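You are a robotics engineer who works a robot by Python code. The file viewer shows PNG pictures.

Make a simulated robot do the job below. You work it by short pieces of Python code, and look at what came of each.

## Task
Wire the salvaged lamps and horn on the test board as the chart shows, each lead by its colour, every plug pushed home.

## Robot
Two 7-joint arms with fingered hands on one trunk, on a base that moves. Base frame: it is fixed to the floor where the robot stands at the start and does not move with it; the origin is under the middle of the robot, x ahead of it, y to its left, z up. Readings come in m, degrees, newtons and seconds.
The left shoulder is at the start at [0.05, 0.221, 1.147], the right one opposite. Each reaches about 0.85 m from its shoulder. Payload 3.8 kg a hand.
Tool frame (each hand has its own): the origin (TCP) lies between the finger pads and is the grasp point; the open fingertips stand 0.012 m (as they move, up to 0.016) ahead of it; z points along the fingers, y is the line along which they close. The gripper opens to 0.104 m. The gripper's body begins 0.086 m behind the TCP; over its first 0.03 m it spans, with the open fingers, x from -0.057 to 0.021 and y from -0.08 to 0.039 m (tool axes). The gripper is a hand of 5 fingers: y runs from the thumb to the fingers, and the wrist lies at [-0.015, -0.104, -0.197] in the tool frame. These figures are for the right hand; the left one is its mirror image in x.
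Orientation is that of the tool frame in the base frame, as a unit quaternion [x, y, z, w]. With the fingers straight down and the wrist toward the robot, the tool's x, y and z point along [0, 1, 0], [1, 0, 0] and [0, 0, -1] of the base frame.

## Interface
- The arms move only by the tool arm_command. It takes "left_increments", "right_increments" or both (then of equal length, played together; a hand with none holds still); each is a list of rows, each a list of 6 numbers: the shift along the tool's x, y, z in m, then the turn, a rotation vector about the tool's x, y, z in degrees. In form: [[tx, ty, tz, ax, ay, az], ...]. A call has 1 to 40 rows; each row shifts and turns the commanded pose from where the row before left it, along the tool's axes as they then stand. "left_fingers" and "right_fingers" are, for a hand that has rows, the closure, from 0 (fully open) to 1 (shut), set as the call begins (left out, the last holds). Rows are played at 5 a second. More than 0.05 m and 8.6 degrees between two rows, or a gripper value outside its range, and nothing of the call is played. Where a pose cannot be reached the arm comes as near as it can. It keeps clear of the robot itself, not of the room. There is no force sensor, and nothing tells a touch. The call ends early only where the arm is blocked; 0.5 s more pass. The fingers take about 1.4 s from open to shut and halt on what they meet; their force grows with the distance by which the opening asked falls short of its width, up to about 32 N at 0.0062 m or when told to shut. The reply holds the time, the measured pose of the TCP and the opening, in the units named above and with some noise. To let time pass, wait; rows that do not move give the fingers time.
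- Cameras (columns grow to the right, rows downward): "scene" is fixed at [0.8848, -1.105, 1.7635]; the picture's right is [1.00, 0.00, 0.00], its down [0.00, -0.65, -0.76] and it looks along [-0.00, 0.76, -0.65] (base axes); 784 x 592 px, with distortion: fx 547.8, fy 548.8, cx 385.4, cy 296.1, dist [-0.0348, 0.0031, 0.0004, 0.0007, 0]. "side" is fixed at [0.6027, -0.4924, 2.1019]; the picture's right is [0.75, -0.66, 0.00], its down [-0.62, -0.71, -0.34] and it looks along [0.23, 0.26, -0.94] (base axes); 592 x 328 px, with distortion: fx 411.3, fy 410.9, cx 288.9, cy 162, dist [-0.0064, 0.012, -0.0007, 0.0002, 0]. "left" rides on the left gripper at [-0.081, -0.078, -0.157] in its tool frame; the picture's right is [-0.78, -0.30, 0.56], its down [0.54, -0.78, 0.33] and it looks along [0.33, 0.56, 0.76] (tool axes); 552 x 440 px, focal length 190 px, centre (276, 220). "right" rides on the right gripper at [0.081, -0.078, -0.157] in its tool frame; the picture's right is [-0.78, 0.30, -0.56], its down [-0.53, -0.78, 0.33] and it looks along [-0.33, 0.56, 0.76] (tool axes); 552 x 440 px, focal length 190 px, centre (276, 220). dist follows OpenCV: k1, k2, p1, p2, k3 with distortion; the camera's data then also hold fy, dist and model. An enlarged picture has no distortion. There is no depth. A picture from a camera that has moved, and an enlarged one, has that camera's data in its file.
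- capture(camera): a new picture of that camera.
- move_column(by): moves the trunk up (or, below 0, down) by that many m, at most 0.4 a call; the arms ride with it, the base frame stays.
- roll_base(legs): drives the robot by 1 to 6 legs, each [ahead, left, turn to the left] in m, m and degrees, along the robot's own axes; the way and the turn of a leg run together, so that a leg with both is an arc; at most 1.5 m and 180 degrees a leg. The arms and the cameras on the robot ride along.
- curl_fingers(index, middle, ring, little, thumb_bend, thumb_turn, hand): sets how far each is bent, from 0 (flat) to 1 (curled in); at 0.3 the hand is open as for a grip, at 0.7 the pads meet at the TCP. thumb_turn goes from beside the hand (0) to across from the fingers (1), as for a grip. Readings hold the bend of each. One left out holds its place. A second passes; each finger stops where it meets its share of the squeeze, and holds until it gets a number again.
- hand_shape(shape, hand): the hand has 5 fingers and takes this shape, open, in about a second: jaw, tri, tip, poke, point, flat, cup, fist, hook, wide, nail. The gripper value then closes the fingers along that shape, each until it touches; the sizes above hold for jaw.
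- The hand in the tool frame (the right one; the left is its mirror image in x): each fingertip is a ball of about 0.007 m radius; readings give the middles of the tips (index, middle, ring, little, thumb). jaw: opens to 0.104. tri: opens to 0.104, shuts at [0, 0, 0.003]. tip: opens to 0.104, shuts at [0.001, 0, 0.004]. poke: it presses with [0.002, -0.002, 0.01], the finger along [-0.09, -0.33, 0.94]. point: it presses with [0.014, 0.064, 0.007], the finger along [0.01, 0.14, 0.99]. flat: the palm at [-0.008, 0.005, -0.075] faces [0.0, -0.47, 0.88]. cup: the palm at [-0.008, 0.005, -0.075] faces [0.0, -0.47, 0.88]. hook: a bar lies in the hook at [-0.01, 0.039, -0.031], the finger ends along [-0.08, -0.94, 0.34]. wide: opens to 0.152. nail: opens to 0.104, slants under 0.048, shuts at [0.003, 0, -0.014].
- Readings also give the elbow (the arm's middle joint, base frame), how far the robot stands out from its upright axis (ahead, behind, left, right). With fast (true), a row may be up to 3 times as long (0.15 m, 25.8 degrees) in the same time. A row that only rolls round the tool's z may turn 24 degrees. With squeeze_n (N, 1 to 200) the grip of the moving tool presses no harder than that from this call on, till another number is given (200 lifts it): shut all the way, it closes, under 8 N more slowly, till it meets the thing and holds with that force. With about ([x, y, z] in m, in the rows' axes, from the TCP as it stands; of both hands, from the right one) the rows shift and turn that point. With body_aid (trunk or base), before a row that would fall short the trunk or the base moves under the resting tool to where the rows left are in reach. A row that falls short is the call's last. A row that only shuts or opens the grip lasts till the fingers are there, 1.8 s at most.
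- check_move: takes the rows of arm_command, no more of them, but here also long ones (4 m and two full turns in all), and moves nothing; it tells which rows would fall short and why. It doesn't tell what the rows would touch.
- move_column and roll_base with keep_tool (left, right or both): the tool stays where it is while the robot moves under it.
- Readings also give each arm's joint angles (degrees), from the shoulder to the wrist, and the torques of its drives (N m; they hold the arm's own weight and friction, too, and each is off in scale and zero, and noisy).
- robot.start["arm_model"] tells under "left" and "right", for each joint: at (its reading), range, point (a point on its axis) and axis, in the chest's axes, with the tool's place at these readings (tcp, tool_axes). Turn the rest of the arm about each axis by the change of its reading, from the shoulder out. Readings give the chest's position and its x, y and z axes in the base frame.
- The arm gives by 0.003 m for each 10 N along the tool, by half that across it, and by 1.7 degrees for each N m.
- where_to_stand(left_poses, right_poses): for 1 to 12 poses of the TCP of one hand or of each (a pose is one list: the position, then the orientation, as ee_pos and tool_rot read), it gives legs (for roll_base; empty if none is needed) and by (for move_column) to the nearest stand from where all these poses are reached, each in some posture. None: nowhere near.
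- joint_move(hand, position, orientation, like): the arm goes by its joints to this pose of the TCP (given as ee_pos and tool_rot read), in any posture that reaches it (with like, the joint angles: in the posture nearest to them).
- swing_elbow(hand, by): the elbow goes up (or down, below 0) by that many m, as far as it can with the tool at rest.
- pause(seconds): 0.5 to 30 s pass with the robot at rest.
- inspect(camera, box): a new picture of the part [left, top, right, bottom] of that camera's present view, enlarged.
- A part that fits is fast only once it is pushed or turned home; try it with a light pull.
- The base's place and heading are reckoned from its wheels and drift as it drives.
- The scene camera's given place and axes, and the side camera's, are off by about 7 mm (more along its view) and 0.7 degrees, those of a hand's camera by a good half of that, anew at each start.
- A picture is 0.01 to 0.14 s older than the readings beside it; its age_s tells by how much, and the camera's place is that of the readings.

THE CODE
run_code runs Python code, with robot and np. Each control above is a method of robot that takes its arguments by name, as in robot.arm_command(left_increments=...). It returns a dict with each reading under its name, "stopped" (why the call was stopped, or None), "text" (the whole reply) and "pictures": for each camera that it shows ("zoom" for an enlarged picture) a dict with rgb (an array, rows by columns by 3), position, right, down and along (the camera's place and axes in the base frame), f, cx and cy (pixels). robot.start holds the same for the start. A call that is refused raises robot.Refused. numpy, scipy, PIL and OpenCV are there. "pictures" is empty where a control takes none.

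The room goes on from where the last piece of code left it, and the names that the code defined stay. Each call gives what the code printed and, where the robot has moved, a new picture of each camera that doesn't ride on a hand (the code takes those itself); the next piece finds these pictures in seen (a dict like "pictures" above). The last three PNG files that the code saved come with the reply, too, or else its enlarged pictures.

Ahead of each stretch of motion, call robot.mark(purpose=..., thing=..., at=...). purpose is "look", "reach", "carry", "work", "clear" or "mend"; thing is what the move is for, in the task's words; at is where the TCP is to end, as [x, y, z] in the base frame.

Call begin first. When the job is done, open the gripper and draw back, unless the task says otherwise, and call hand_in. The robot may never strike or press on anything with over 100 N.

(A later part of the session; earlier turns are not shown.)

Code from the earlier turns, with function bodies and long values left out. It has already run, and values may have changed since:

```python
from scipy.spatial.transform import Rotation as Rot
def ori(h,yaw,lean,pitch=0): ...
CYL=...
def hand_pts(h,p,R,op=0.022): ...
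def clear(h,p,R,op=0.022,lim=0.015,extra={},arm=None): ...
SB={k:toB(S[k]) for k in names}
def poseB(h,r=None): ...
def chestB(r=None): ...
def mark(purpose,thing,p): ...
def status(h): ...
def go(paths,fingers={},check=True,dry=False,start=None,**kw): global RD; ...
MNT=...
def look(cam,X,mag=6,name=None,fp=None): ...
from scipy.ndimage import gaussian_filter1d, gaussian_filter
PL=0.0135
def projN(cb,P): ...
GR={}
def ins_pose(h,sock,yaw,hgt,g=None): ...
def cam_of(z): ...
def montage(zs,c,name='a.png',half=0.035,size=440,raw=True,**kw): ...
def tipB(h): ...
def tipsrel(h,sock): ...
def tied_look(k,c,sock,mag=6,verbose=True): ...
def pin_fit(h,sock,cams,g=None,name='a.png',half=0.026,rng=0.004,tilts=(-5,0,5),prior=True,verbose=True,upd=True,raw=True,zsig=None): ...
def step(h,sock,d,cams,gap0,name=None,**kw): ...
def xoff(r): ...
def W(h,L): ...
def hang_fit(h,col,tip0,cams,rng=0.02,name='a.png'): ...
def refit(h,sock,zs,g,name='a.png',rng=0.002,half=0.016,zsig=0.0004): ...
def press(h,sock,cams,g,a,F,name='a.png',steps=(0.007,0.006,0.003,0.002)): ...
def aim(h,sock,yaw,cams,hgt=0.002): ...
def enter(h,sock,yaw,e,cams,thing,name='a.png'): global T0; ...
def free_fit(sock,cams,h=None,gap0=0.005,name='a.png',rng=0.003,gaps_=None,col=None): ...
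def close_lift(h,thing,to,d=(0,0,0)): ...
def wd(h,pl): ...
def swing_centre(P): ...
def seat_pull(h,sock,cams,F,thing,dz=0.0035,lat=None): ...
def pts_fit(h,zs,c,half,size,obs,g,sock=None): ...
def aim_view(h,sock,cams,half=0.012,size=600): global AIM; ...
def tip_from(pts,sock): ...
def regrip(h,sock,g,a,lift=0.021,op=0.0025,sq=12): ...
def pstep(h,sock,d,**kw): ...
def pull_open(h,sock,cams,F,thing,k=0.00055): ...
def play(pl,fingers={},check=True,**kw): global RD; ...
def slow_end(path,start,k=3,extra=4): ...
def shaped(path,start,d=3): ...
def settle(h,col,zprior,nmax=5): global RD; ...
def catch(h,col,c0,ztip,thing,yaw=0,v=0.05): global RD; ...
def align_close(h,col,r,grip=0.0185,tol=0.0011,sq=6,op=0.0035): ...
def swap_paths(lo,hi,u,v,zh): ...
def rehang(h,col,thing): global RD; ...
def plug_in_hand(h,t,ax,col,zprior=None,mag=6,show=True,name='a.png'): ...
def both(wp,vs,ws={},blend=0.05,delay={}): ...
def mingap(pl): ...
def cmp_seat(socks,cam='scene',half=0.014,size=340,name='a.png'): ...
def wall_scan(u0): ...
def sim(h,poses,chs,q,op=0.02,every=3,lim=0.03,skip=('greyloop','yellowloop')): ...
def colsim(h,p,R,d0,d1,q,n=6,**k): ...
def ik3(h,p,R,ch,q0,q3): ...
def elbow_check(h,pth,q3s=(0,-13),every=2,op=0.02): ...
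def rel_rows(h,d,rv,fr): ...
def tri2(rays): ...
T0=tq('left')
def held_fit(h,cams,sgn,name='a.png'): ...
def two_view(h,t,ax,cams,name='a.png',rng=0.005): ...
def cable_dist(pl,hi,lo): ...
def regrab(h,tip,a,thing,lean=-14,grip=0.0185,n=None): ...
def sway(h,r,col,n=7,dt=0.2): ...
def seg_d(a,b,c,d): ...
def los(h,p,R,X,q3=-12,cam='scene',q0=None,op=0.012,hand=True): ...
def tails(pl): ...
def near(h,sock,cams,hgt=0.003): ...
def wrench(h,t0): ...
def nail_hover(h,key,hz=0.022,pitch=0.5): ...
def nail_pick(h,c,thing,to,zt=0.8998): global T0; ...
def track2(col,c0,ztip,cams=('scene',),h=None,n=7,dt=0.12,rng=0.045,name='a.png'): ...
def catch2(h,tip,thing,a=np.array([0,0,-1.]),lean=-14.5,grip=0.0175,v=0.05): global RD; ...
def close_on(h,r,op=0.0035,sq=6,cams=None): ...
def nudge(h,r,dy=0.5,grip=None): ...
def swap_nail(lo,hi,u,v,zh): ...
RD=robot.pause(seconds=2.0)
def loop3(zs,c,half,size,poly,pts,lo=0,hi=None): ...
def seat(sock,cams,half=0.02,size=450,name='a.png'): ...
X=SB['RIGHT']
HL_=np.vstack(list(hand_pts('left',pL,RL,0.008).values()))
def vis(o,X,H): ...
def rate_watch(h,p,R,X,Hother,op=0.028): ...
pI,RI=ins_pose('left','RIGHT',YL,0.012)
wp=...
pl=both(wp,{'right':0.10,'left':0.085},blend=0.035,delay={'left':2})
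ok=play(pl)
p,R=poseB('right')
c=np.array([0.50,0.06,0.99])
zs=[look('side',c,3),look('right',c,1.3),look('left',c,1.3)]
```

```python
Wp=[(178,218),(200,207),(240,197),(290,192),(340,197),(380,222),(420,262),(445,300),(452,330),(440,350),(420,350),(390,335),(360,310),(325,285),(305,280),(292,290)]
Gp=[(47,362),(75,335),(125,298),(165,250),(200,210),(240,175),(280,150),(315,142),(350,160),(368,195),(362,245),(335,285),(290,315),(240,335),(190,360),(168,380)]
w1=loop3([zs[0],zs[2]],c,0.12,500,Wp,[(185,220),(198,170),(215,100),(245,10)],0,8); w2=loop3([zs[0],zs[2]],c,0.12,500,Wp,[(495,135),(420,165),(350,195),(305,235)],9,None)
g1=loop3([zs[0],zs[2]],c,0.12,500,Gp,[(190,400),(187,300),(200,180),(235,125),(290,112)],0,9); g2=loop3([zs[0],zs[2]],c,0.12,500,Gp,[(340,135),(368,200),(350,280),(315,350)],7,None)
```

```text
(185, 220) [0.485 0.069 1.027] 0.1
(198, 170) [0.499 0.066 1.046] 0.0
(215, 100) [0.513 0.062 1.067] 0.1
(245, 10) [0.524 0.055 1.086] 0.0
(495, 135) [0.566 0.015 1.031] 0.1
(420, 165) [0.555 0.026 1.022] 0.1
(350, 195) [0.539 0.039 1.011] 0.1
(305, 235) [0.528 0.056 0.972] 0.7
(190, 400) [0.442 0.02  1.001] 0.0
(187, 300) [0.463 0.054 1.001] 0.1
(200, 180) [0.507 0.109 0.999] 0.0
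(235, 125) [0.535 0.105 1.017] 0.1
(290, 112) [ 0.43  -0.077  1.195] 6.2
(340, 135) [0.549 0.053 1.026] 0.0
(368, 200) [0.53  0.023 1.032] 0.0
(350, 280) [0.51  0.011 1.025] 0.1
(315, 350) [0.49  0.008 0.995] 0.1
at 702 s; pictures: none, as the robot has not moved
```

```python
def dens(P,r=0.003,st=0.005):
    P=np.array(P); o=[]
    for a,b in zip(P[:-1],P[1:]):
        n=max(2,int(np.linalg.norm(b-a)/st)); o+=[np.r_[a+(b-a)*t,r] for t in np.linspace(0,1,n)]
    return np.array(o)
CW=dens([[0.459,0.078,0.985],[0.468,0.074,1.005],*w1,[0.55,0.035,1.10],[0.575,0.005,1.075],*w2,[0.524,0.06,0.92]])
CG=dens([[0.409,0,0.96],*g1[:4],[0.55,0.085,1.022],*g2,[0.469,0,0.96]])
CC=np.vstack([CW,CG]); pc,Rc_=poseB('right'); res=[]
Xp=X+[0,0,0.008]
for u in (0.55,0.58,0.61,0.64,0.67,0.70):
  for v in (0.08,0.12,0.16,0.20,0.24):
    for z in (0.97,1.0,1.04):
      for yaw in (20,35,50,65):
        for lean in (-15,0,15,30):
          for pitch in (0,10,20,30):
            p=np.array([u,v,z]); R=ori('right',yaw,lean,pitch)
            o=p+R@MNT['right'][0]; d=(R@MNT['right'][1]).T@(X-o); vv=o-X
            if d[2]<=0 or abs(d[0]/d[2])>1.25 or abs(d[1]/d[2])>1.0 or np.linalg.norm(d)>0.33 or vis(o,Xp,HL_)<0.008 or vis(o,Xp,CC)<0.006: continue
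            w_=wd('right',[(p,R)])[1]
            if w_[0]>0.605: continue
            H=np.vstack(list(hand_pts('right',p,R,0.028).values()))
            if (np.linalg.norm(H[:,None,:3]-CC[None,:,:3],axis=2)-H[:,None,3]).min()<0.0: continue
            if clear('right',p,R,0.028,lim=0.025): continue
            l=[los('right',p,R,X+[0,0,dd],q3=-22,op=0.028)[0] for dd in (0,0.04)]
            if min(l)<16: continue
            r=rate_watch('right',p,R,X,HL_)
            cost=np.linalg.norm(p-pc)+0.15*np.linalg.norm(Rot.from_matrix(Rc_.T@R).as_rotvec())
            res.append((round(cost,3),u,v,z,yaw,lean,pitch,r,l,w_))
print(len(res))
for r in sorted(res,key=lambda r:r[0])[:25]: print(r)
```

```text
218
(np.float64(0.136), 0.61, 0.16, 1.04, 65, 30, 30, {'px': array([-185.,  -67.]), 'dist': np.float64(0.276), 'az': -28, 'el': 38, 'vo': 22, 'vs': 53, 'gap': 123}, [27, 42], [0.557])
(np.float64(0.144), 0.61, 0.16, 1.0, 65, 30, 20, {'px': array([-134.,  -99.]), 'dist': np.float64(0.256), 'az': -28, 'el': 35, 'vo': 23, 'vs': 53, 'gap': 108}, [28, 46], [0.559])
(np.float64(0.154), 0.58, 0.16, 1.0, 65, 30, 30, {'px': array([-153.,  -63.]), 'dist': np.float64(0.232), 'az': -32, 'el': 34, 'vo': 23, 'vs': 53, 'gap': 86}, [23, 44], [0.556])
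(np.float64(0.157), 0.61, 0.16, 1.0, 65, 30, 30, {'px': array([-154.,  -86.]), 'dist': np.float64(0.254), 'az': -28, 'el': 31, 'vo': 24, 'vs': 53, 'gap': 115}, [46, 66], [0.568])
(np.float64(0.162), 0.61, 0.12, 1.0, 65, 15, 20, {'px': array([-92., -49.]), 'dist': np.float64(0.3), 'az': -30, 'el': 37, 'vo': 22, 'vs': 53, 'gap': 109}, [29, 44], [0.569])
(np.float64(0.163), 0.61, 0.16, 0.97, 65, 30, 10, {'px': array([ -93., -124.]), 'dist': np.float64(0.239), 'az': -29, 'el': 35, 'vo': 23, 'vs': 53, 'gap': 94}, [16, 35], [0.561])
(np.float64(0.163), 0.64, 0.12, 1.0, 50, 30, 20, {'px': array([-138., -113.]), 'dist': np.float64(0.264), 'az': -40, 'el': 34, 'vo': 22, 'vs': 53, 'gap': 114}, [18, 29], [0.501])
(np.float64(0.164), 0.67, 0.12, 0.97, 50, 15, 10, {'px': array([-105., -125.]), 'dist': np.float64(0.294), 'az': -29, 'el': 35, 'vo': 23, 'vs': 53, 'gap': 143}, [33, 48], [0.562])
(np.float64(0.165), 0.61, 0.12, 1.0, 50, 0, 30, {'px': array([-115.,  -16.]), 'dist': np.float64(0.302), 'az': -29, 'el': 37, 'vo': 22, 'vs': 53, 'gap': 119}, [33, 47], [0.58])
(np.float64(0.166), 0.64, 0.12, 0.97, 50, 15, 20, {'px': array([-113.,  -90.]), 'dist': np.float64(0.277), 'az': -33, 'el': 33, 'vo': 23, 'vs': 53, 'gap': 136}, [30, 50], [0.55])
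(np.float64(0.167), 0.61, 0.12, 1.04, 65, 15, 30, {'px': array([-123.,  -19.]), 'dist': np.float64(0.322), 'az': -29, 'el': 38, 'vo': 22, 'vs': 53, 'gap': 117}, [33, 46], [0.568])
(np.float64(0.168), 0.67, 0.12, 1.0, 50, 15, 20, {'px': array([-132.,  -94.]), 'dist': np.float64(0.315), 'az': -29, 'el': 35, 'vo': 23, 'vs': 53, 'gap': 158}, [37, 54], [0.557])
(np.float64(0.169), 0.58, 0.16, 0.97, 65, 30, 20, {'px': array([-112.,  -89.]), 'dist': np.float64(0.218), 'az': -33, 'el': 33, 'vo': 23, 'vs': 53, 'gap': 74}, [21, 43], [0.556])
(np.float64(0.169), 0.61, 0.16, 0.97, 50, 30, 30, {'px': array([-171., -116.]), 'dist': np.float64(0.205), 'az': -37, 'el': 29, 'vo': 24, 'vs': 53, 'gap': 103}, [29, 53], [0.538])
(np.float64(0.17), 0.61, 0.12, 0.97, 65, 15, 10, {'px': array([-66., -74.]), 'dist': np.float64(0.278), 'az': -30, 'el': 38, 'vo': 22, 'vs': 53, 'gap': 102}, [18, 35], [0.569])
(np.float64(0.17), 0.61, 0.12, 1.0, 65, 30, 20, {'px': array([-101.,  -75.]), 'dist': np.float64(0.274), 'az': -37, 'el': 33, 'vo': 23, 'vs': 53, 'gap': 103}, [28, 48], [0.525])
(np.float64(0.171), 0.61, 0.12, 1.04, 65, 30, 30, {'px': array([-146.,  -47.]), 'dist': np.float64(0.293), 'az': -37, 'el': 35, 'vo': 22, 'vs': 53, 'gap': 113}, [22, 44], [0.523])
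(np.float64(0.171), 0.61, 0.16, 0.97, 65, 30, 20, {'px': array([-111., -113.]), 'dist': np.float64(0.24), 'az': -28, 'el': 30, 'vo': 25, 'vs': 53, 'gap': 104}, [41, 61], [0.568])
(np.float64(0.171), 0.64, 0.12, 1.0, 50, 15, 30, {'px': array([-142.,  -60.]), 'dist': np.float64(0.294), 'az': -33, 'el': 33, 'vo': 23, 'vs': 53, 'gap': 144}, [36, 56], [0.547])
(np.float64(0.173), 0.64, 0.12, 1.04, 65, 30, 20, {'px': array([-125.,  -81.]), 'dist': np.float64(0.317), 'az': -33, 'el': 36, 'vo': 22, 'vs': 53, 'gap': 131}, [24, 43], [0.529])
(np.float64(0.173), 0.7, 0.12, 0.97, 35, 15, 10, {'px': array([-174., -171.]), 'dist': np.float64(0.285), 'az': -29, 'el': 37, 'vo': 22, 'vs': 53, 'gap': 129}, [23, 38], [0.546])
(np.float64(0.174), 0.61, 0.12, 0.97, 35, 15, 30, {'px': array([-154.,  -60.]), 'dist': np.float64(0.229), 'az': -47, 'el': 35, 'vo': 21, 'vs': 53, 'gap': 91}, [18, 36], [0.502])
(np.float64(0.175), 0.64, 0.12, 1.0, 65, 30, 10, {'px': array([ -81., -106.]), 'dist': np.float64(0.294), 'az': -33, 'el': 34, 'vo': 23, 'vs': 53, 'gap': 126}, [27, 45], [0.531])
(np.float64(0.176), 0.58, 0.12, 1.0, 65, 15, 30, {'px': array([-103.,  -19.]), 'dist': np.float64(0.278), 'az': -33, 'el': 35, 'vo': 22, 'vs': 53, 'gap': 85}, [26, 46], [0.564])
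(np.float64(0.176), 0.67, 0.12, 0.97, 35, 15, 20, {'px': array([-174., -126.]), 'dist': np.float64(0.267), 'az': -35, 'el': 35, 'vo': 22, 'vs': 53, 'gap': 120}, [16, 38], [0.528])
at 702 s; pictures: none, as the robot has not moved
```

```python
best=[]
for p in ([0.575,0.19,1.10],[0.57,0.20,1.11],[0.585,0.20,1.11],[0.56,0.2,1.12]):
    R=ori('right',30,5); p=np.array(p)
    print(p,[los('right',p,R,X+[0,0,dd],q3=-25,q0=RD['right_joint angles'],op=0.028) for dd in (0,0.045)],wd('right',[(p,R)])[1],rate_watch('right',p,R,X,HL_),vis(p+R@MNT['right'][0],Xp,CC).round(3))
```

```text
[0.575 0.19  1.1  ] [(51, 0), (32, 0)] [0.587] {'px': array([-189.,   23.]), 'dist': np.float64(0.343), 'az': -4, 'el': 78, 'vo': 5, 'vs': 53, 'gap': 114} 0.001
[0.57 0.2  1.11] [(65, 0), (46, 0)] [0.596] {'px': array([-196.,   32.]), 'dist': np.float64(0.351), 'az': 5, 'el': 79, 'vo': 4, 'vs': 53, 'gap': 126} 0.004
[0.585 0.2   1.11 ] [(62, 0), (43, 0)] [0.599] {'px': array([-202.,   22.]), 'dist': np.float64(0.355), 'az': 4, 'el': 76, 'vo': 4, 'vs': 53, 'gap': 131} 0.002
[0.56 0.2  1.12] [(69, 1), (53, 0)] [0.594] {'px': array([-191.,   40.]), 'dist': np.float64(0.359), 'az': 5, 'el': 81, 'vo': 3, 'vs': 53, 'gap': 132} 0.006
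at 702 s; pictures: none, as the robot has not moved
```

```python
pw=np.array([0.575,0.195,1.105]); mark('clear','white plug in R',pw)
ok=go({'right':[(pw,ori('right',30,5))]},v=.11,w=30); print(ok)
tip,a,zs=pin_fit('left','RIGHT',['left','scene'],rng=.005,tilts=(-12,-8,-4,0,4,8,12))
```

```text
True
left [-1.  -0.4] 60; fit n [17, 29] inl 1.00
left tip [ 9.3 -0.6 34.5] axis [0.348 0.023 0.937] tilt 20.4 at tips xy [-2.2 -1.4] grip from front 19.5 | board tip [0.4553 0.0816 0.924 ] axis [-0.141  0.102 -0.985]
  pin - socket (mm) [-4.    1.79  9.35] lean (u,v) [ 8.1 -5.8]
at 704 s; pictures: scene, side, a.png
```

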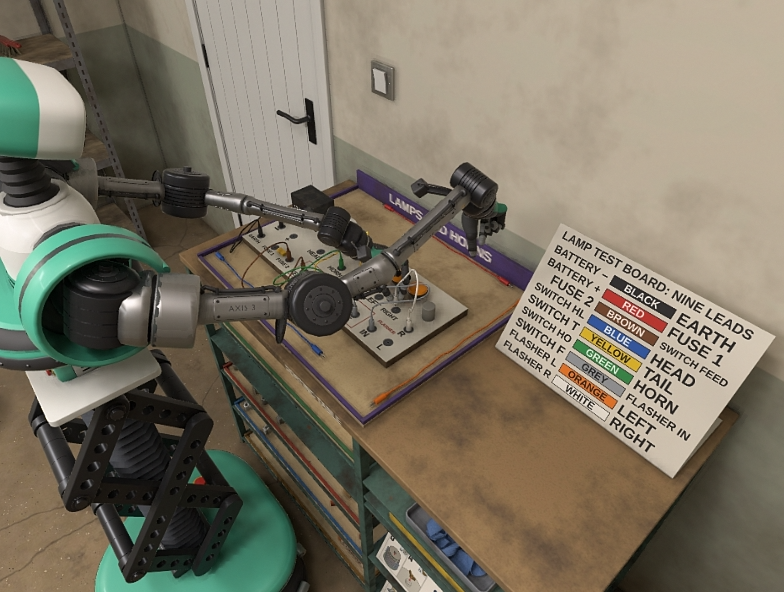

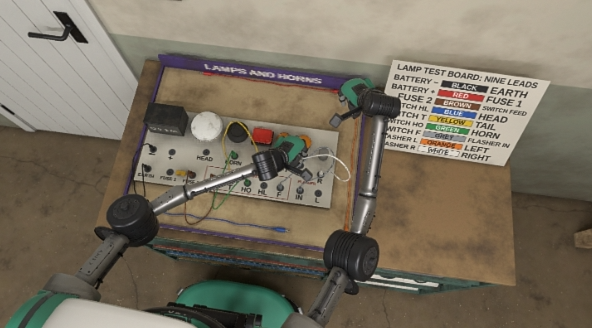

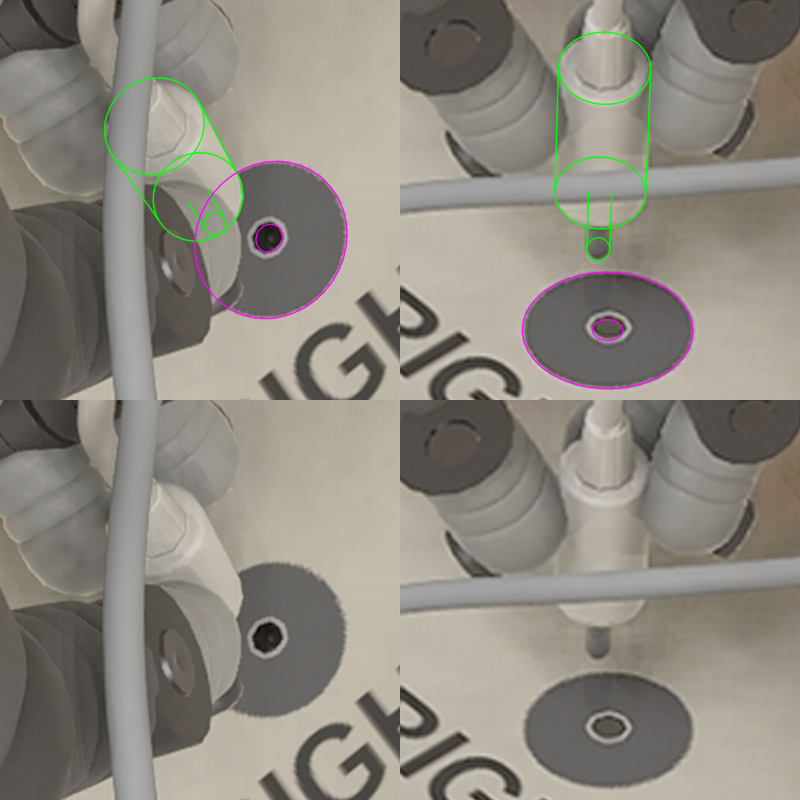

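```python
for yaw in (-15,):
    p,R=ins_pose('left','RIGHT',yaw,-PL); q,e,P=ik3('left',p,R,chestB(),RD['left_joint angles'],-78)
    print(yaw,p.round(3),q.round(0),round(e,4),wd('left',[(p,R)])[1],clear('left',p,R,0.008,lim=0.02,arm=P))
```

```text
-15 [0.457 0.082 0.937] [ 67.  -6. -78.  48.  50. -45.  51.] 0.0 [0.59] [(0, 'mid', 'indR'), (5, 'lit', 'indL'), (6, 'ring', 'indL'), (11, 'idxtip', 'board'), (11, 'ring', 'indR'), (12, 'thtip', 'board'), (14, 'idx', 'indR'), (19, 'mid', 'indL')]
at 704 s; pictures: none, as the robot has not moved
```

```python
print(CYL['indR'],CYL['indL'],CYL['flash'])
for yaw in (-45,-30,-15,-5,5,15):
    p,R=ins_pose('left','RIGHT',yaw,-PL); q,e,P=ik3('left',p,R,chestB(),RD['left_joint angles'],-78)
    H=hand_pts('left',p,R,0.008)
    print(yaw,q.round(0),wd('left',[(p,R)])[1],clear('left',p,R,0.008,lim=0.012,arm=P))
p,R=ins_pose('left','RIGHT',-15,-PL); H=hand_pts('left',p,R,0.008)
for k in('mid','ring','lit'): print(k,H[k].round(3).tolist())
montage([look('scene',np.array([0.43,0.13,0.94]),6),look('right',np.array([0.43,0.13,0.94]),3)],np.array([0.43,0.13,0.94]),name='a.png',half=0.07,size=700,raw=False)
```

```text
(0.458, 0.149, 0.024, 0.95) (0.399, 0.149, 0.024, 0.95) (0.523, 0.12, 0.015, 0.949)
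-45 [ 74. -21. -78.  11. 101. -47. -21.] [0.633] [(-2, 'ring', 'indR'), (-1, 'mid', 'indR'), (3, 'lit', 'indR'), (6, 'lit', 'indL'), (11, 'idxtip', 'board')]
-30 [ 70. -10. -78.  36.  74. -42.  18.] [0.608] [(-1, 'mid', 'indR'), (-1, 'ring', 'indR'), (2, 'lit', 'indL'), (11, 'idxtip', 'board'), (11, 'ring', 'indL')]
-15 [ 67.  -6. -78.  48.  50. -45.  51.] [0.59] [(0, 'mid', 'indR'), (5, 'lit', 'indL'), (6, 'ring', 'indL'), (11, 'idxtip', 'board'), (11, 'ring', 'indR')]
-5 [ 66.  -7. -78.  52.  39. -50.  68.] [0.584] [(5, 'mid', 'indR'), (7, 'ring', 'indL'), (11, 'idxtip', 'board'), (12, 'lit', 'indL')]
5 [ 65.  -8. -78.  53.  30. -56.  82.] [0.582] [(11, 'idxtip', 'board'), (11, 'mid', 'indR')]
15 [ 64. -11. -78.  51.  24. -62.  93.] [0.585] [(11, 'idxtip', 'board')]
mid [[0.433, 0.123, 1.007, 0.01], [0.436, 0.124, 0.995, 0.01], [0.438, 0.124, 0.983, 0.01], [0.441, 0.124, 0.971, 0.01], [0.444, 0.125, 0.959, 0.01], [0.444, 0.125, 0.959, 0.01], [0.442, 0.118, 0.959, 0.009], [0.441, 0.11, 0.96, 0.009], [0.44, 0.103, 0.961, 0.008], [0.438, 0.096, 0.962, 0.008], [0.438, 0.096, 0.962, 0.008], [0.436, 0.091, 0.968, 0.008], [0.434, 0.087, 0.974, 0.007]]
ring [[0.415, 0.124, 0.999, 0.01], [0.417, 0.123, 0.989, 0.01], [0.42, 0.122, 0.978, 0.01], [0.422, 0.122, 0.968, 0.01], [0.425, 0.121, 0.957, 0.01], [0.425, 0.121, 0.957, 0.01], [0.424, 0.115, 0.958, 0.009], [0.423, 0.108, 0.959, 0.009], [0.421, 0.101, 0.961, 0.008], [0.42, 0.095, 0.962, 0.008], [0.42, 0.095, 0.962, 0.008], [0.418, 0.09, 0.968, 0.008], [0.415, 0.086, 0.975, 0.007]]
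lit [[0.393, 0.121, 0.995, 0.01], [0.396, 0.12, 0.986, 0.01], [0.399, 0.119, 0.978, 0.01], [0.402, 0.118, 0.97, 0.01], [0.406, 0.117, 0.961, 0.01], [0.406, 0.117, 0.961, 0.01], [0.406, 0.111, 0.962, 0.009], [0.406, 0.106, 0.962, 0.009], [0.406, 0.1, 0.963, 0.008], [0.406, 0.094, 0.963, 0.008], [0.406, 0.094, 0.963, 0.008], [0.405, 0.091, 0.97, 0.008], [0.403, 0.088, 0.976, 0.007]]
at 704 s; pictures: a.png
```

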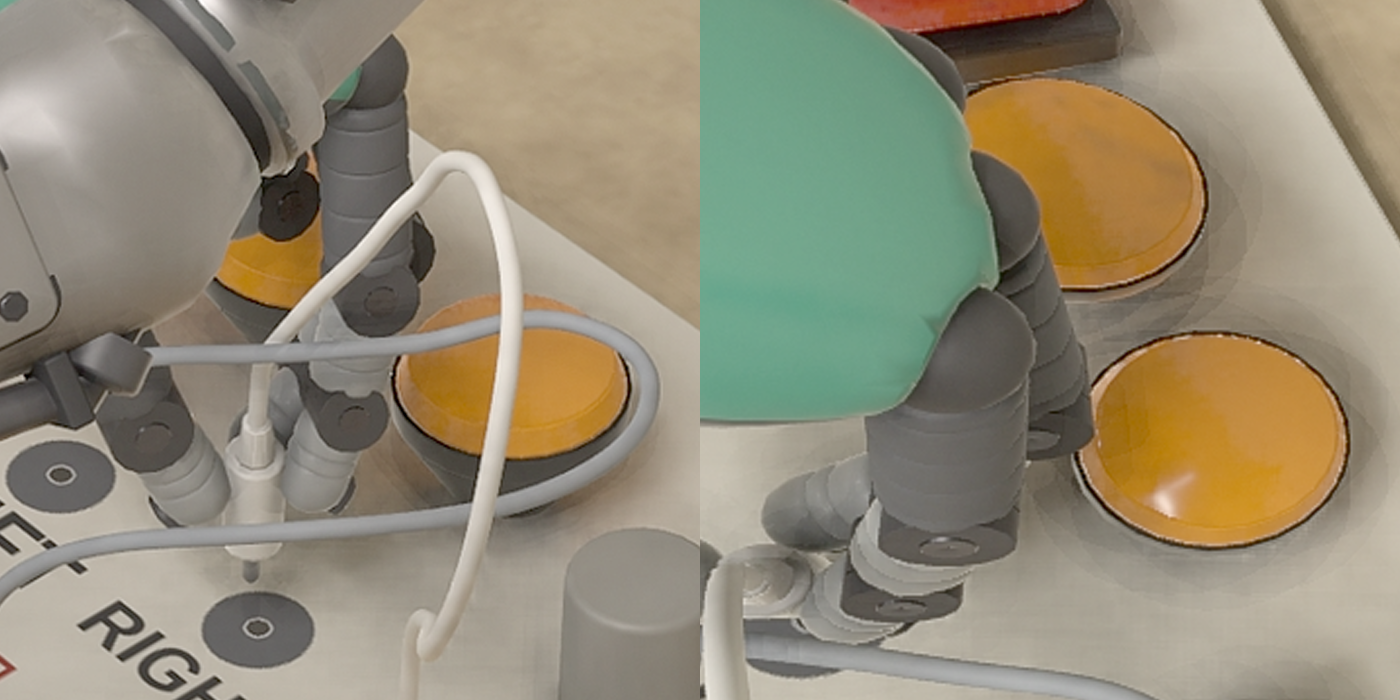

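```python
def near2(h,sock,cams,dyaw=0,hgt=0.003):
    tip,a=tipB(h); g1=GR[h]; p,R=poseB(h)
    rv=np.cross(a,[0,0,-1.]); Q=Rot.from_euler('z',dyaw,degrees=True)*Rot.from_rotvec(rv); ang=np.degrees(Q.magnitude())
    p2,R2=Q.as_matrix()@(p-tip)+SB[sock]+[0,0,hgt],Q.as_matrix()@R; rvt=Rot.from_matrix(R.T@R2).as_rotvec(degrees=True)
    n=max(3,int(ang/3)+1); fr=np.linspace(1.3,0.7,n); fr/=fr.sum()
    globals()['RD']=robot.arm_command(**{h+'_increments':rel_rows(h,p2-p,rvt,fr)})
    tip,a=tipB(h); cz=(tip-a*0.014)*0.7+SB[sock]*0.3
    zs=[tied_look(k,cz,sock,6 if k!=h else 5,True) for k in cams]
    tip,a=refit(h,sock,zs,g1,zsig=0.0006); return tip-SB[sock]
mark('carry','white plug to RIGHT',ins_pose('left','RIGHT',-8,0.003)[0])
e=near2('left','RIGHT',['left','scene'],dyaw=7,hgt=0.0035)
```

```text
left [-1.1  0.5] 43; fit n [17, 32] inl 0.97
  pin - socket (mm) [ 0.49 -0.41  4.86] lean (u,v) [-0.  -0.4] in tool [ 9.8  0.6 35. ]
at 706 s; pictures: scene, side, a.png
```

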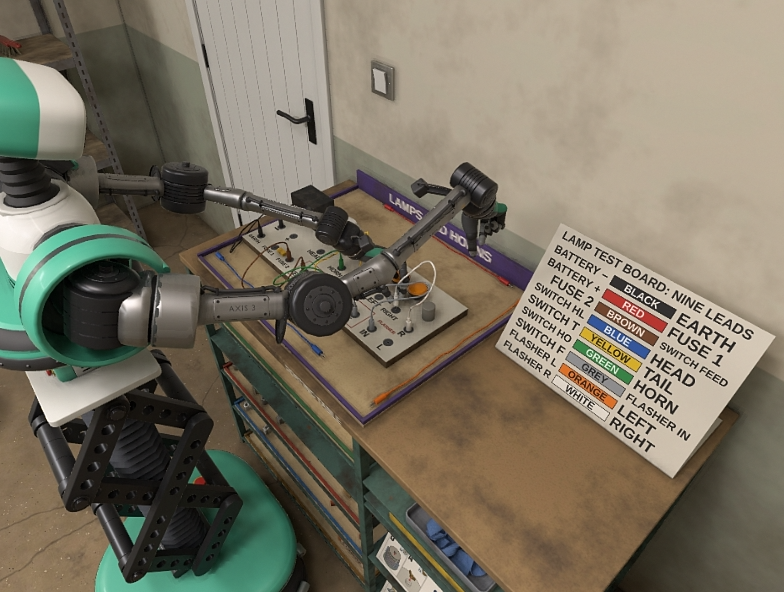

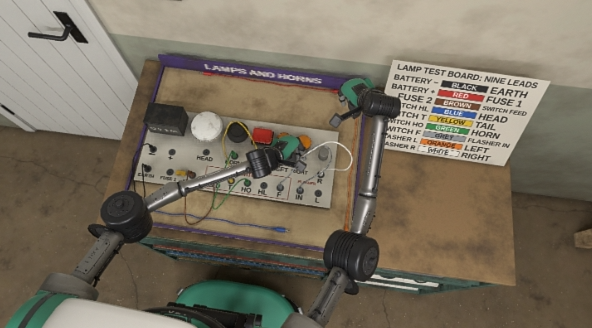

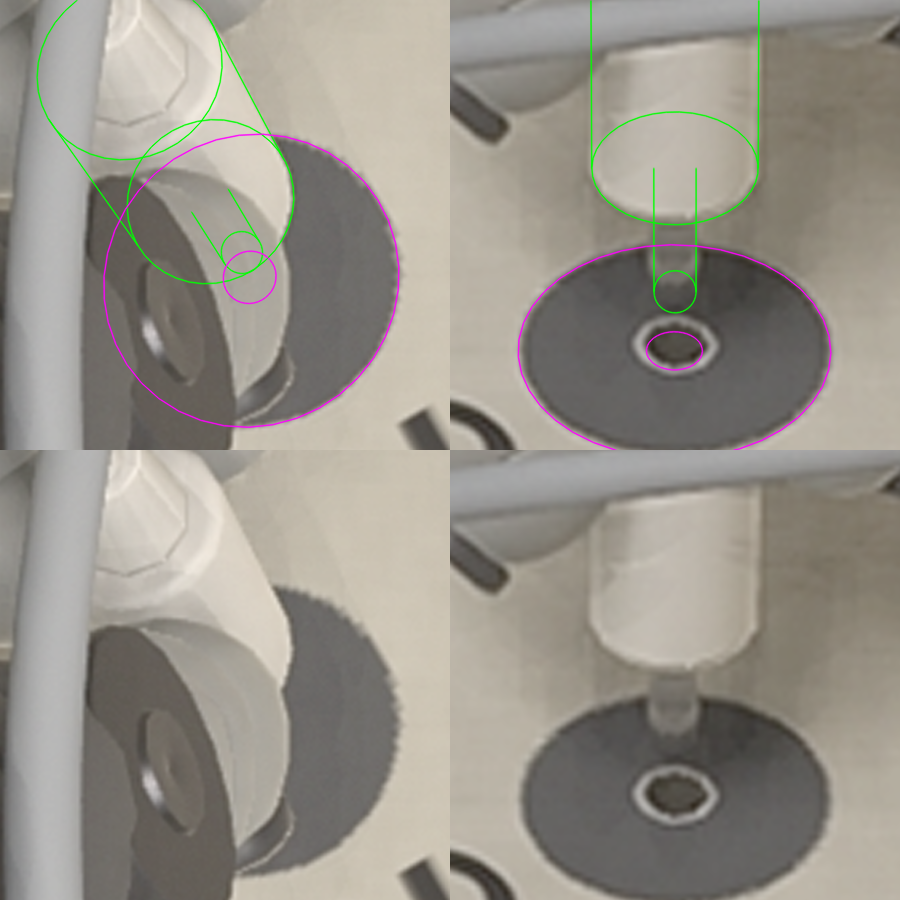

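```python
e=np.array([0.00025,-0.0002,0.0049])
g,a,F=enter('left','RIGHT',-8,e,['left','scene'],'white plug into RIGHT')
```

```text
F [0.9 1.5 1.5] [[5.2, 8.8, 28.9], [-11.3, 7.9, 23.6], [-6.5, -12.3, 27.0]]
left shift [ 0.7 -0. ] 40; fit n [18, 25] inl 1.00
RIGHT gap 10.1 mm (search 10.0) lean (u,v) deg [-2.2  0.3]
at 707 s; pictures: scene, side, a.png
```

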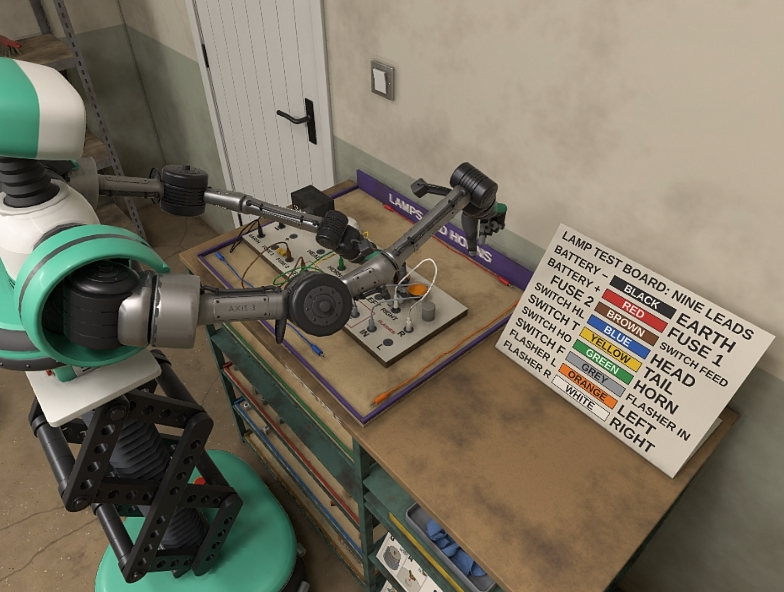

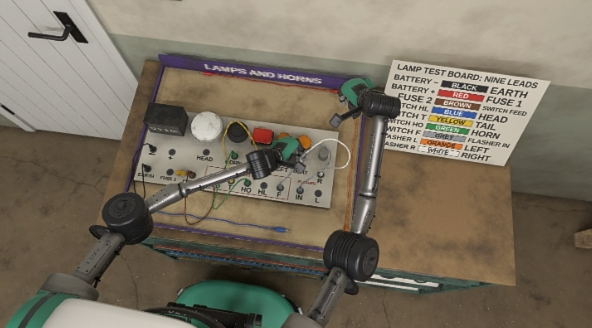

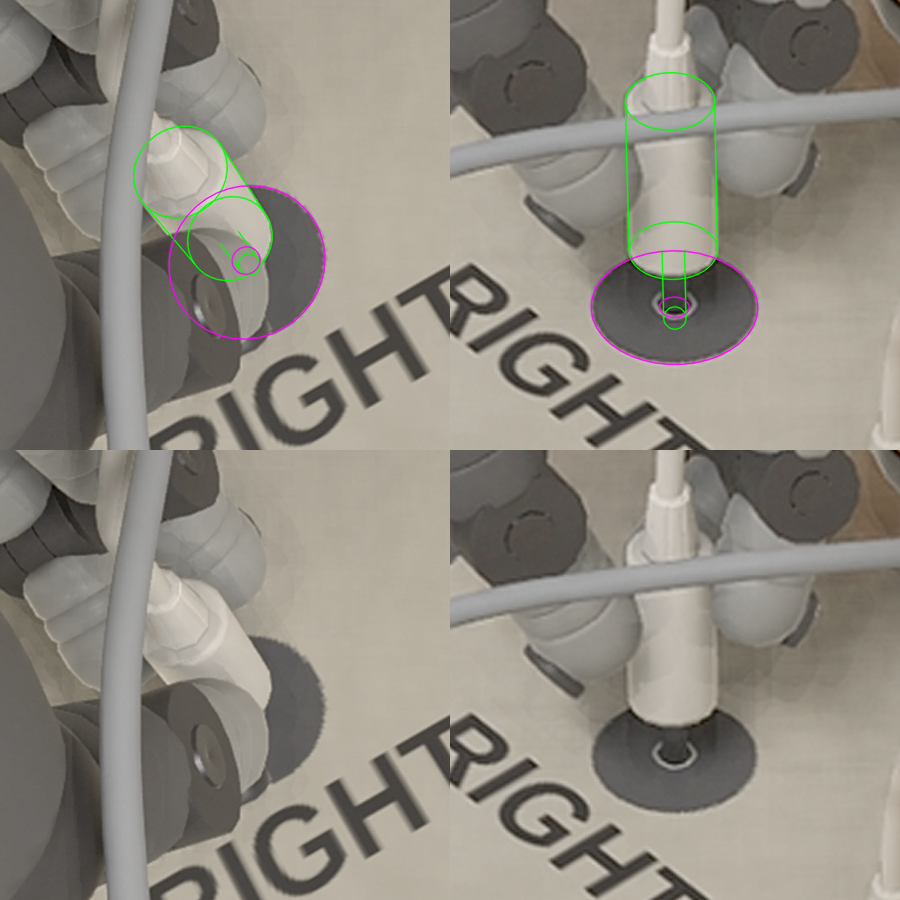

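```python
g,a,F=step('left','RIGHT',[0.0006,0,-0.0075],['left','scene'],0.006,name='a.png',fingers=1,squeeze_n=10)
```

```text
moved [ 1.   1.  -5.7] F [-1.9 -1.6  7.4] [[7.1, 10.8, 22.6], [-12.4, 3.5, 19.7], [-4.9, -7.9, 21.9]]
left shift [ 0.2 -1.2] 42; fit n [22, 20] inl 1.00
RIGHT gap 6.8 mm (search 6.5) lean (u,v) deg [0.1 3.4]
at 708 s; pictures: scene, side, a.png
```

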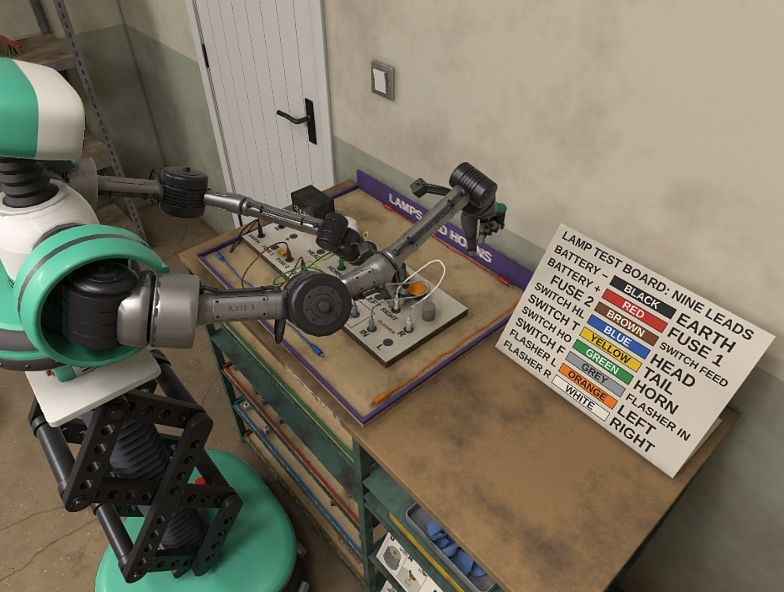

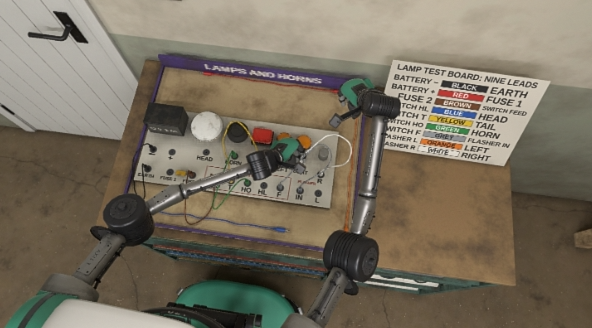

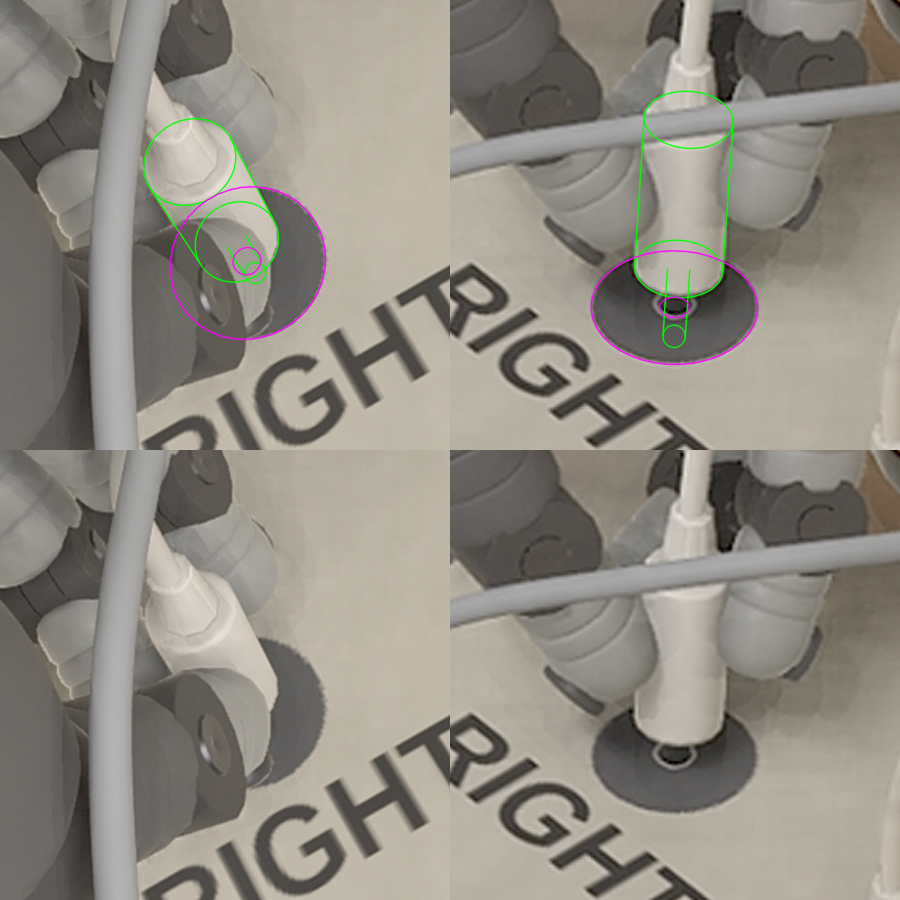

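```python
g,a,F=step('left','RIGHT',[-0.0003,-0.0022,-0.0065],['left','scene'],0.002,name='a.png')
```

```text
moved [-0.1 -1.2 -5.8] F [-5.3 -1.9 12.3] [[7.0, 9.6, 16.8], [-12.5, 2.3, 13.8], [-6.1, -7.7, 16.5]]
left shift [-0.5 -1.5] 35; fit n [20, 20] inl 0.98
RIGHT gap 1.7 mm (search 1.5) lean (u,v) deg [-1.1  1. ]
at 710 s; pictures: scene, side, a.png
```

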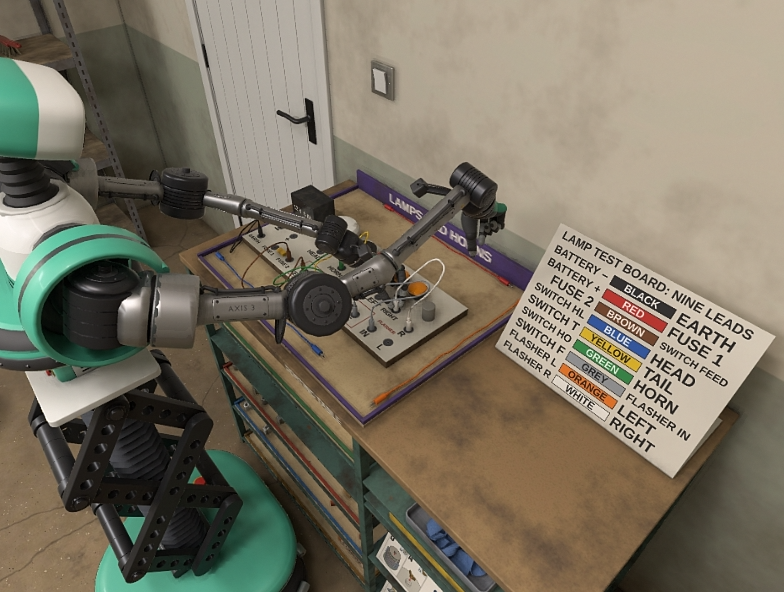

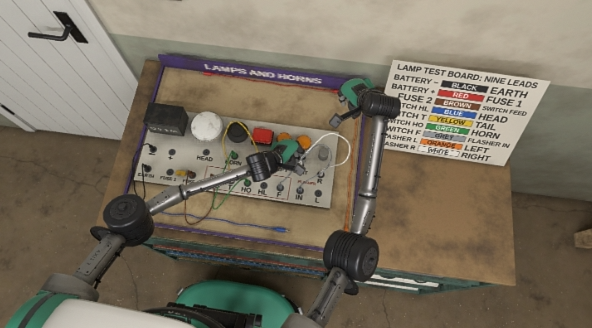

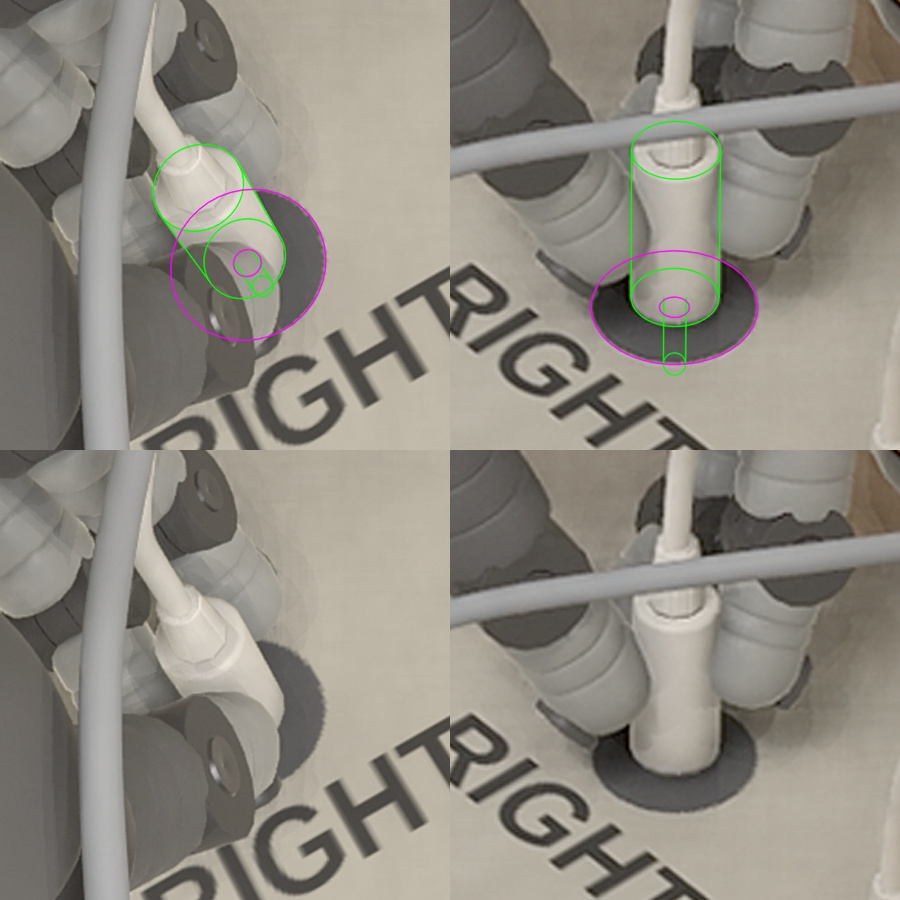

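```python
print(clear('left',*poseB('left'),0.006,lim=0.012))
F=pstep('left','RIGHT',[-0.0004,-0.0006,-0.0036])
cmp_seat(['RIGHT','R','IN','F'],name='b.png')
```

```text
[(4, 'mid', 'indR'), (6, 'ring', 'indL'), (9, 'idxtip', 'board'), (9, 'lit', 'indL'), (9, 'thtip', 'board')]
cmd [-0.4 -0.6 -3.6] moved [ 1.  -1.8 -2.2] F [-8.4 -4.1 17.9] [[8.0, 7.8, 14.6], [-11.1, 2.6, 12.2], [-5.1, -9.5, 15.5]] [ 0.0102  0.0027 -0.0086]
at 711 s; pictures: scene, side, b.png
```

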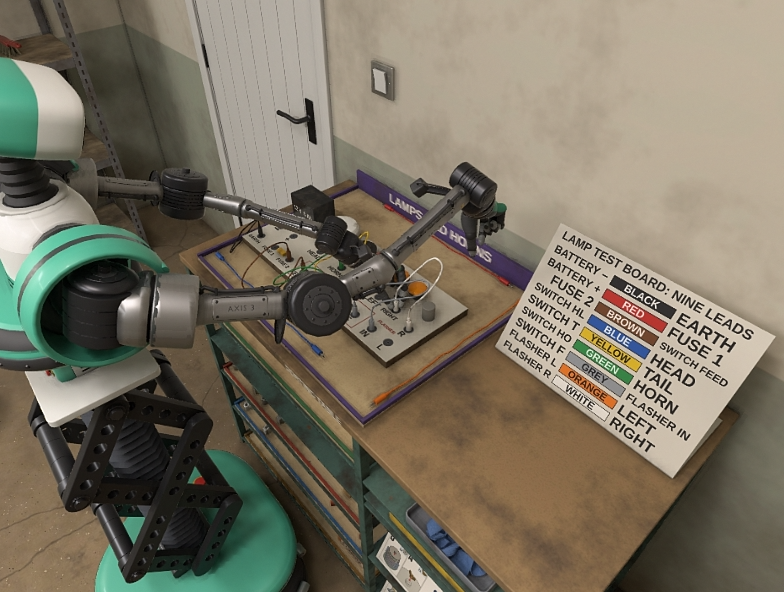

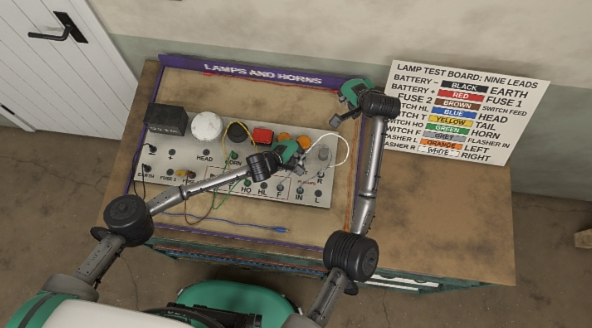

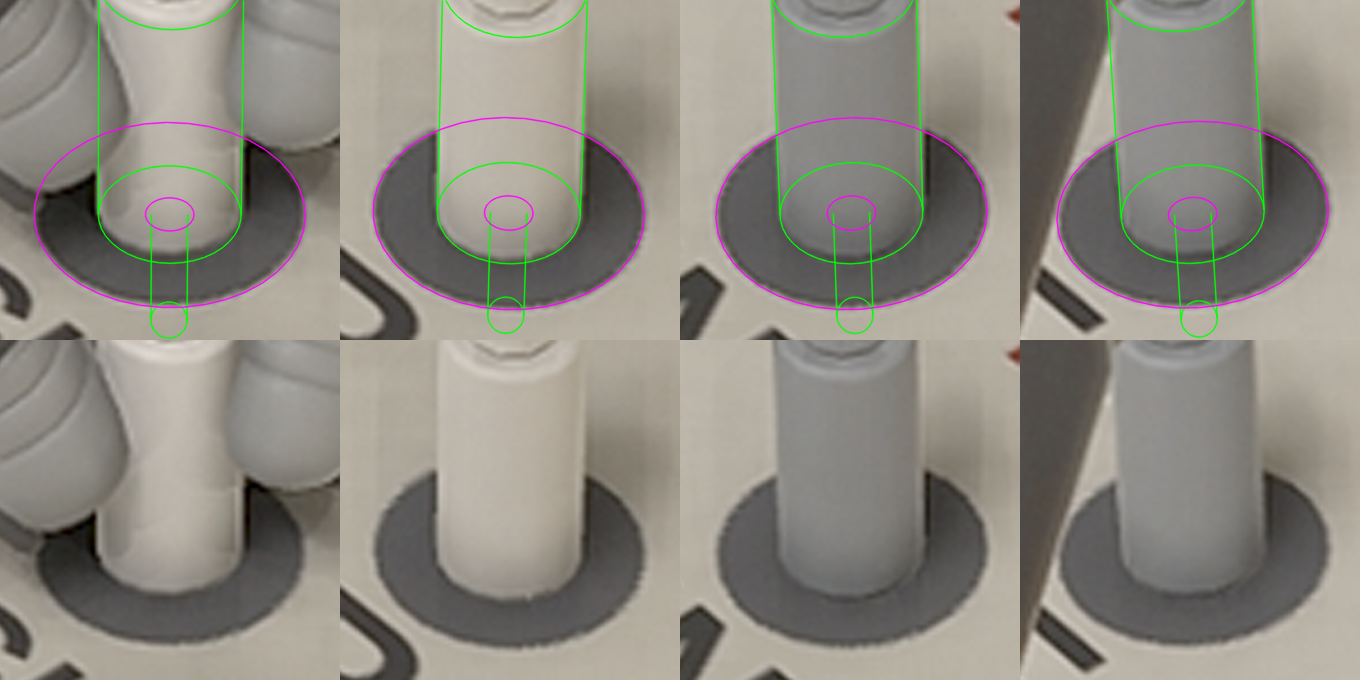

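```python
print(wrench('left',T0))
cc=np.array([0.44,0.115,0.945]); montage([look('scene',cc,6),look('right',cc,5),look('side',cc,6)],cc,name='a.png',half=0.05,size=480,raw=False)
H=hand_pts('left',*poseB('left'),0.004); print([H[k][4].round(3) for k in('mid','ring','lit')]); print(RD['left_fingertips'])
```

```text
(array([-11.5117,  -7.2419,  17.8257]), array([ 0.9913, -0.9676, -0.1882]), array([0.037 , 0.0308, 0.0364]))
[array([0.437, 0.119, 0.954, 0.01 ]), array([0.418, 0.113, 0.952, 0.01 ]), array([0.4  , 0.106, 0.956, 0.01 ])]
[[-0.0093, 0.0102, 0.0058], [0.0087, 0.0027, 0.0018], [0.0254, -0.0042, -0.0663], [0.0366, -0.0061, -0.0712], [0.0005, -0.0086, 0.0015]]
at 711 s; pictures: a.png
```

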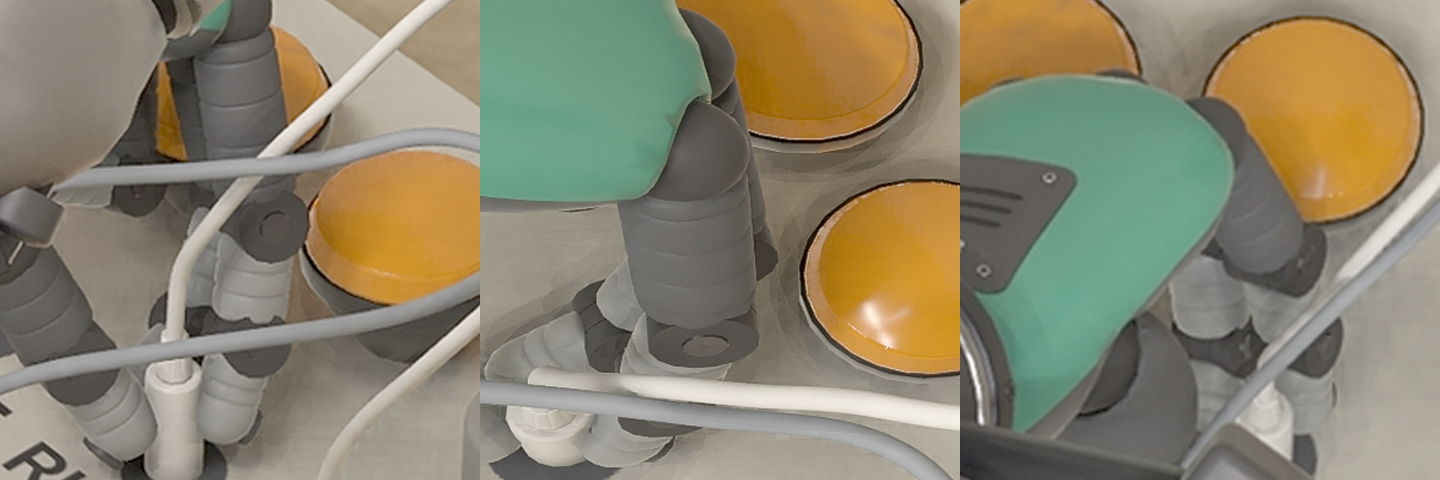

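```python
F=pstep('left','RIGHT',[-0.0019,-0.0005,-0.0008])
def gap_px(socks,cam='scene',n=3):
    """front edge of the plug against front edge of the disc, sub-pixel"""
    out={}
    for s in socks:
        X=SB[s]; vals=[]
        for i in range(n):
            z=look(cam,X+[0,0,0.005],6); cb=cam_of(z); im=z['rgb'].astype(np.float32)
            from scipy.ndimage import map_coordinates
            v=cb['position']-X; el=np.arcsin(v[2]/np.linalg.norm(v)); az=np.arctan2(v[1],v[0]); rs=np.arange(0.0025,0.0145,0.00005); prof=0
            for da in np.radians(np.arange(-25,26,5)):
                d=np.array([np.cos(az+da),np.sin(az+da),0]); uv=projN(cb,X+rs[:,None]*d)-0.5
                prof=prof+np.stack([map_coordinates(im[...,c],[uv[:,1],uv[:,0]],order=1) for c in range(3)],1)
            g=np.linalg.norm(np.gradient(gaussian_filter(prof,(3,0)),axis=0),axis=1)
            def pk(lo,hi):
                k=np.where((rs>lo)&(rs<hi))[0]; j=k[np.argmax(g[k])]; w=g[j-8:j+9]**3; return (rs[j-8:j+9]*w).sum()/w.sum()
            r1,r2=pk(0.003,0.0075),pk(0.0095,0.0135); vals.append(((r2-r1)-0.0052)*np.tan(el))
        out[s]=round(float(np.median(vals))*1e3,2)
    return out
print(gap_px(['RIGHT','R','IN','F','HO','T','TAIL','HORN','FEED','FUSE2','EARTH','BAT-']))
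cmp_seat(['RIGHT','R','IN','F'],name='b.png')
```

```text
cmd [-1.9 -0.5 -0.8] moved [-0.1 -0.4 -0.4] F [-0.6  0.6 14. ] [[7.9, 7.3, 14.3], [-11.2, 2.2, 11.8], [-5.2, -9.9, 15.0]] [ 0.0102  0.0027 -0.0086]
{'RIGHT': 0.85, 'R': 0.56, 'IN': 0.87, 'F': 1.07, 'HO': -2.13, 'T': -0.57, 'TAIL': 0.07, 'HORN': 0.06, 'FEED': 0.51, 'FUSE2': 0.02, 'EARTH': 0.14, 'BAT-': -1.14}
at 712 s; pictures: scene, side, b.png
```

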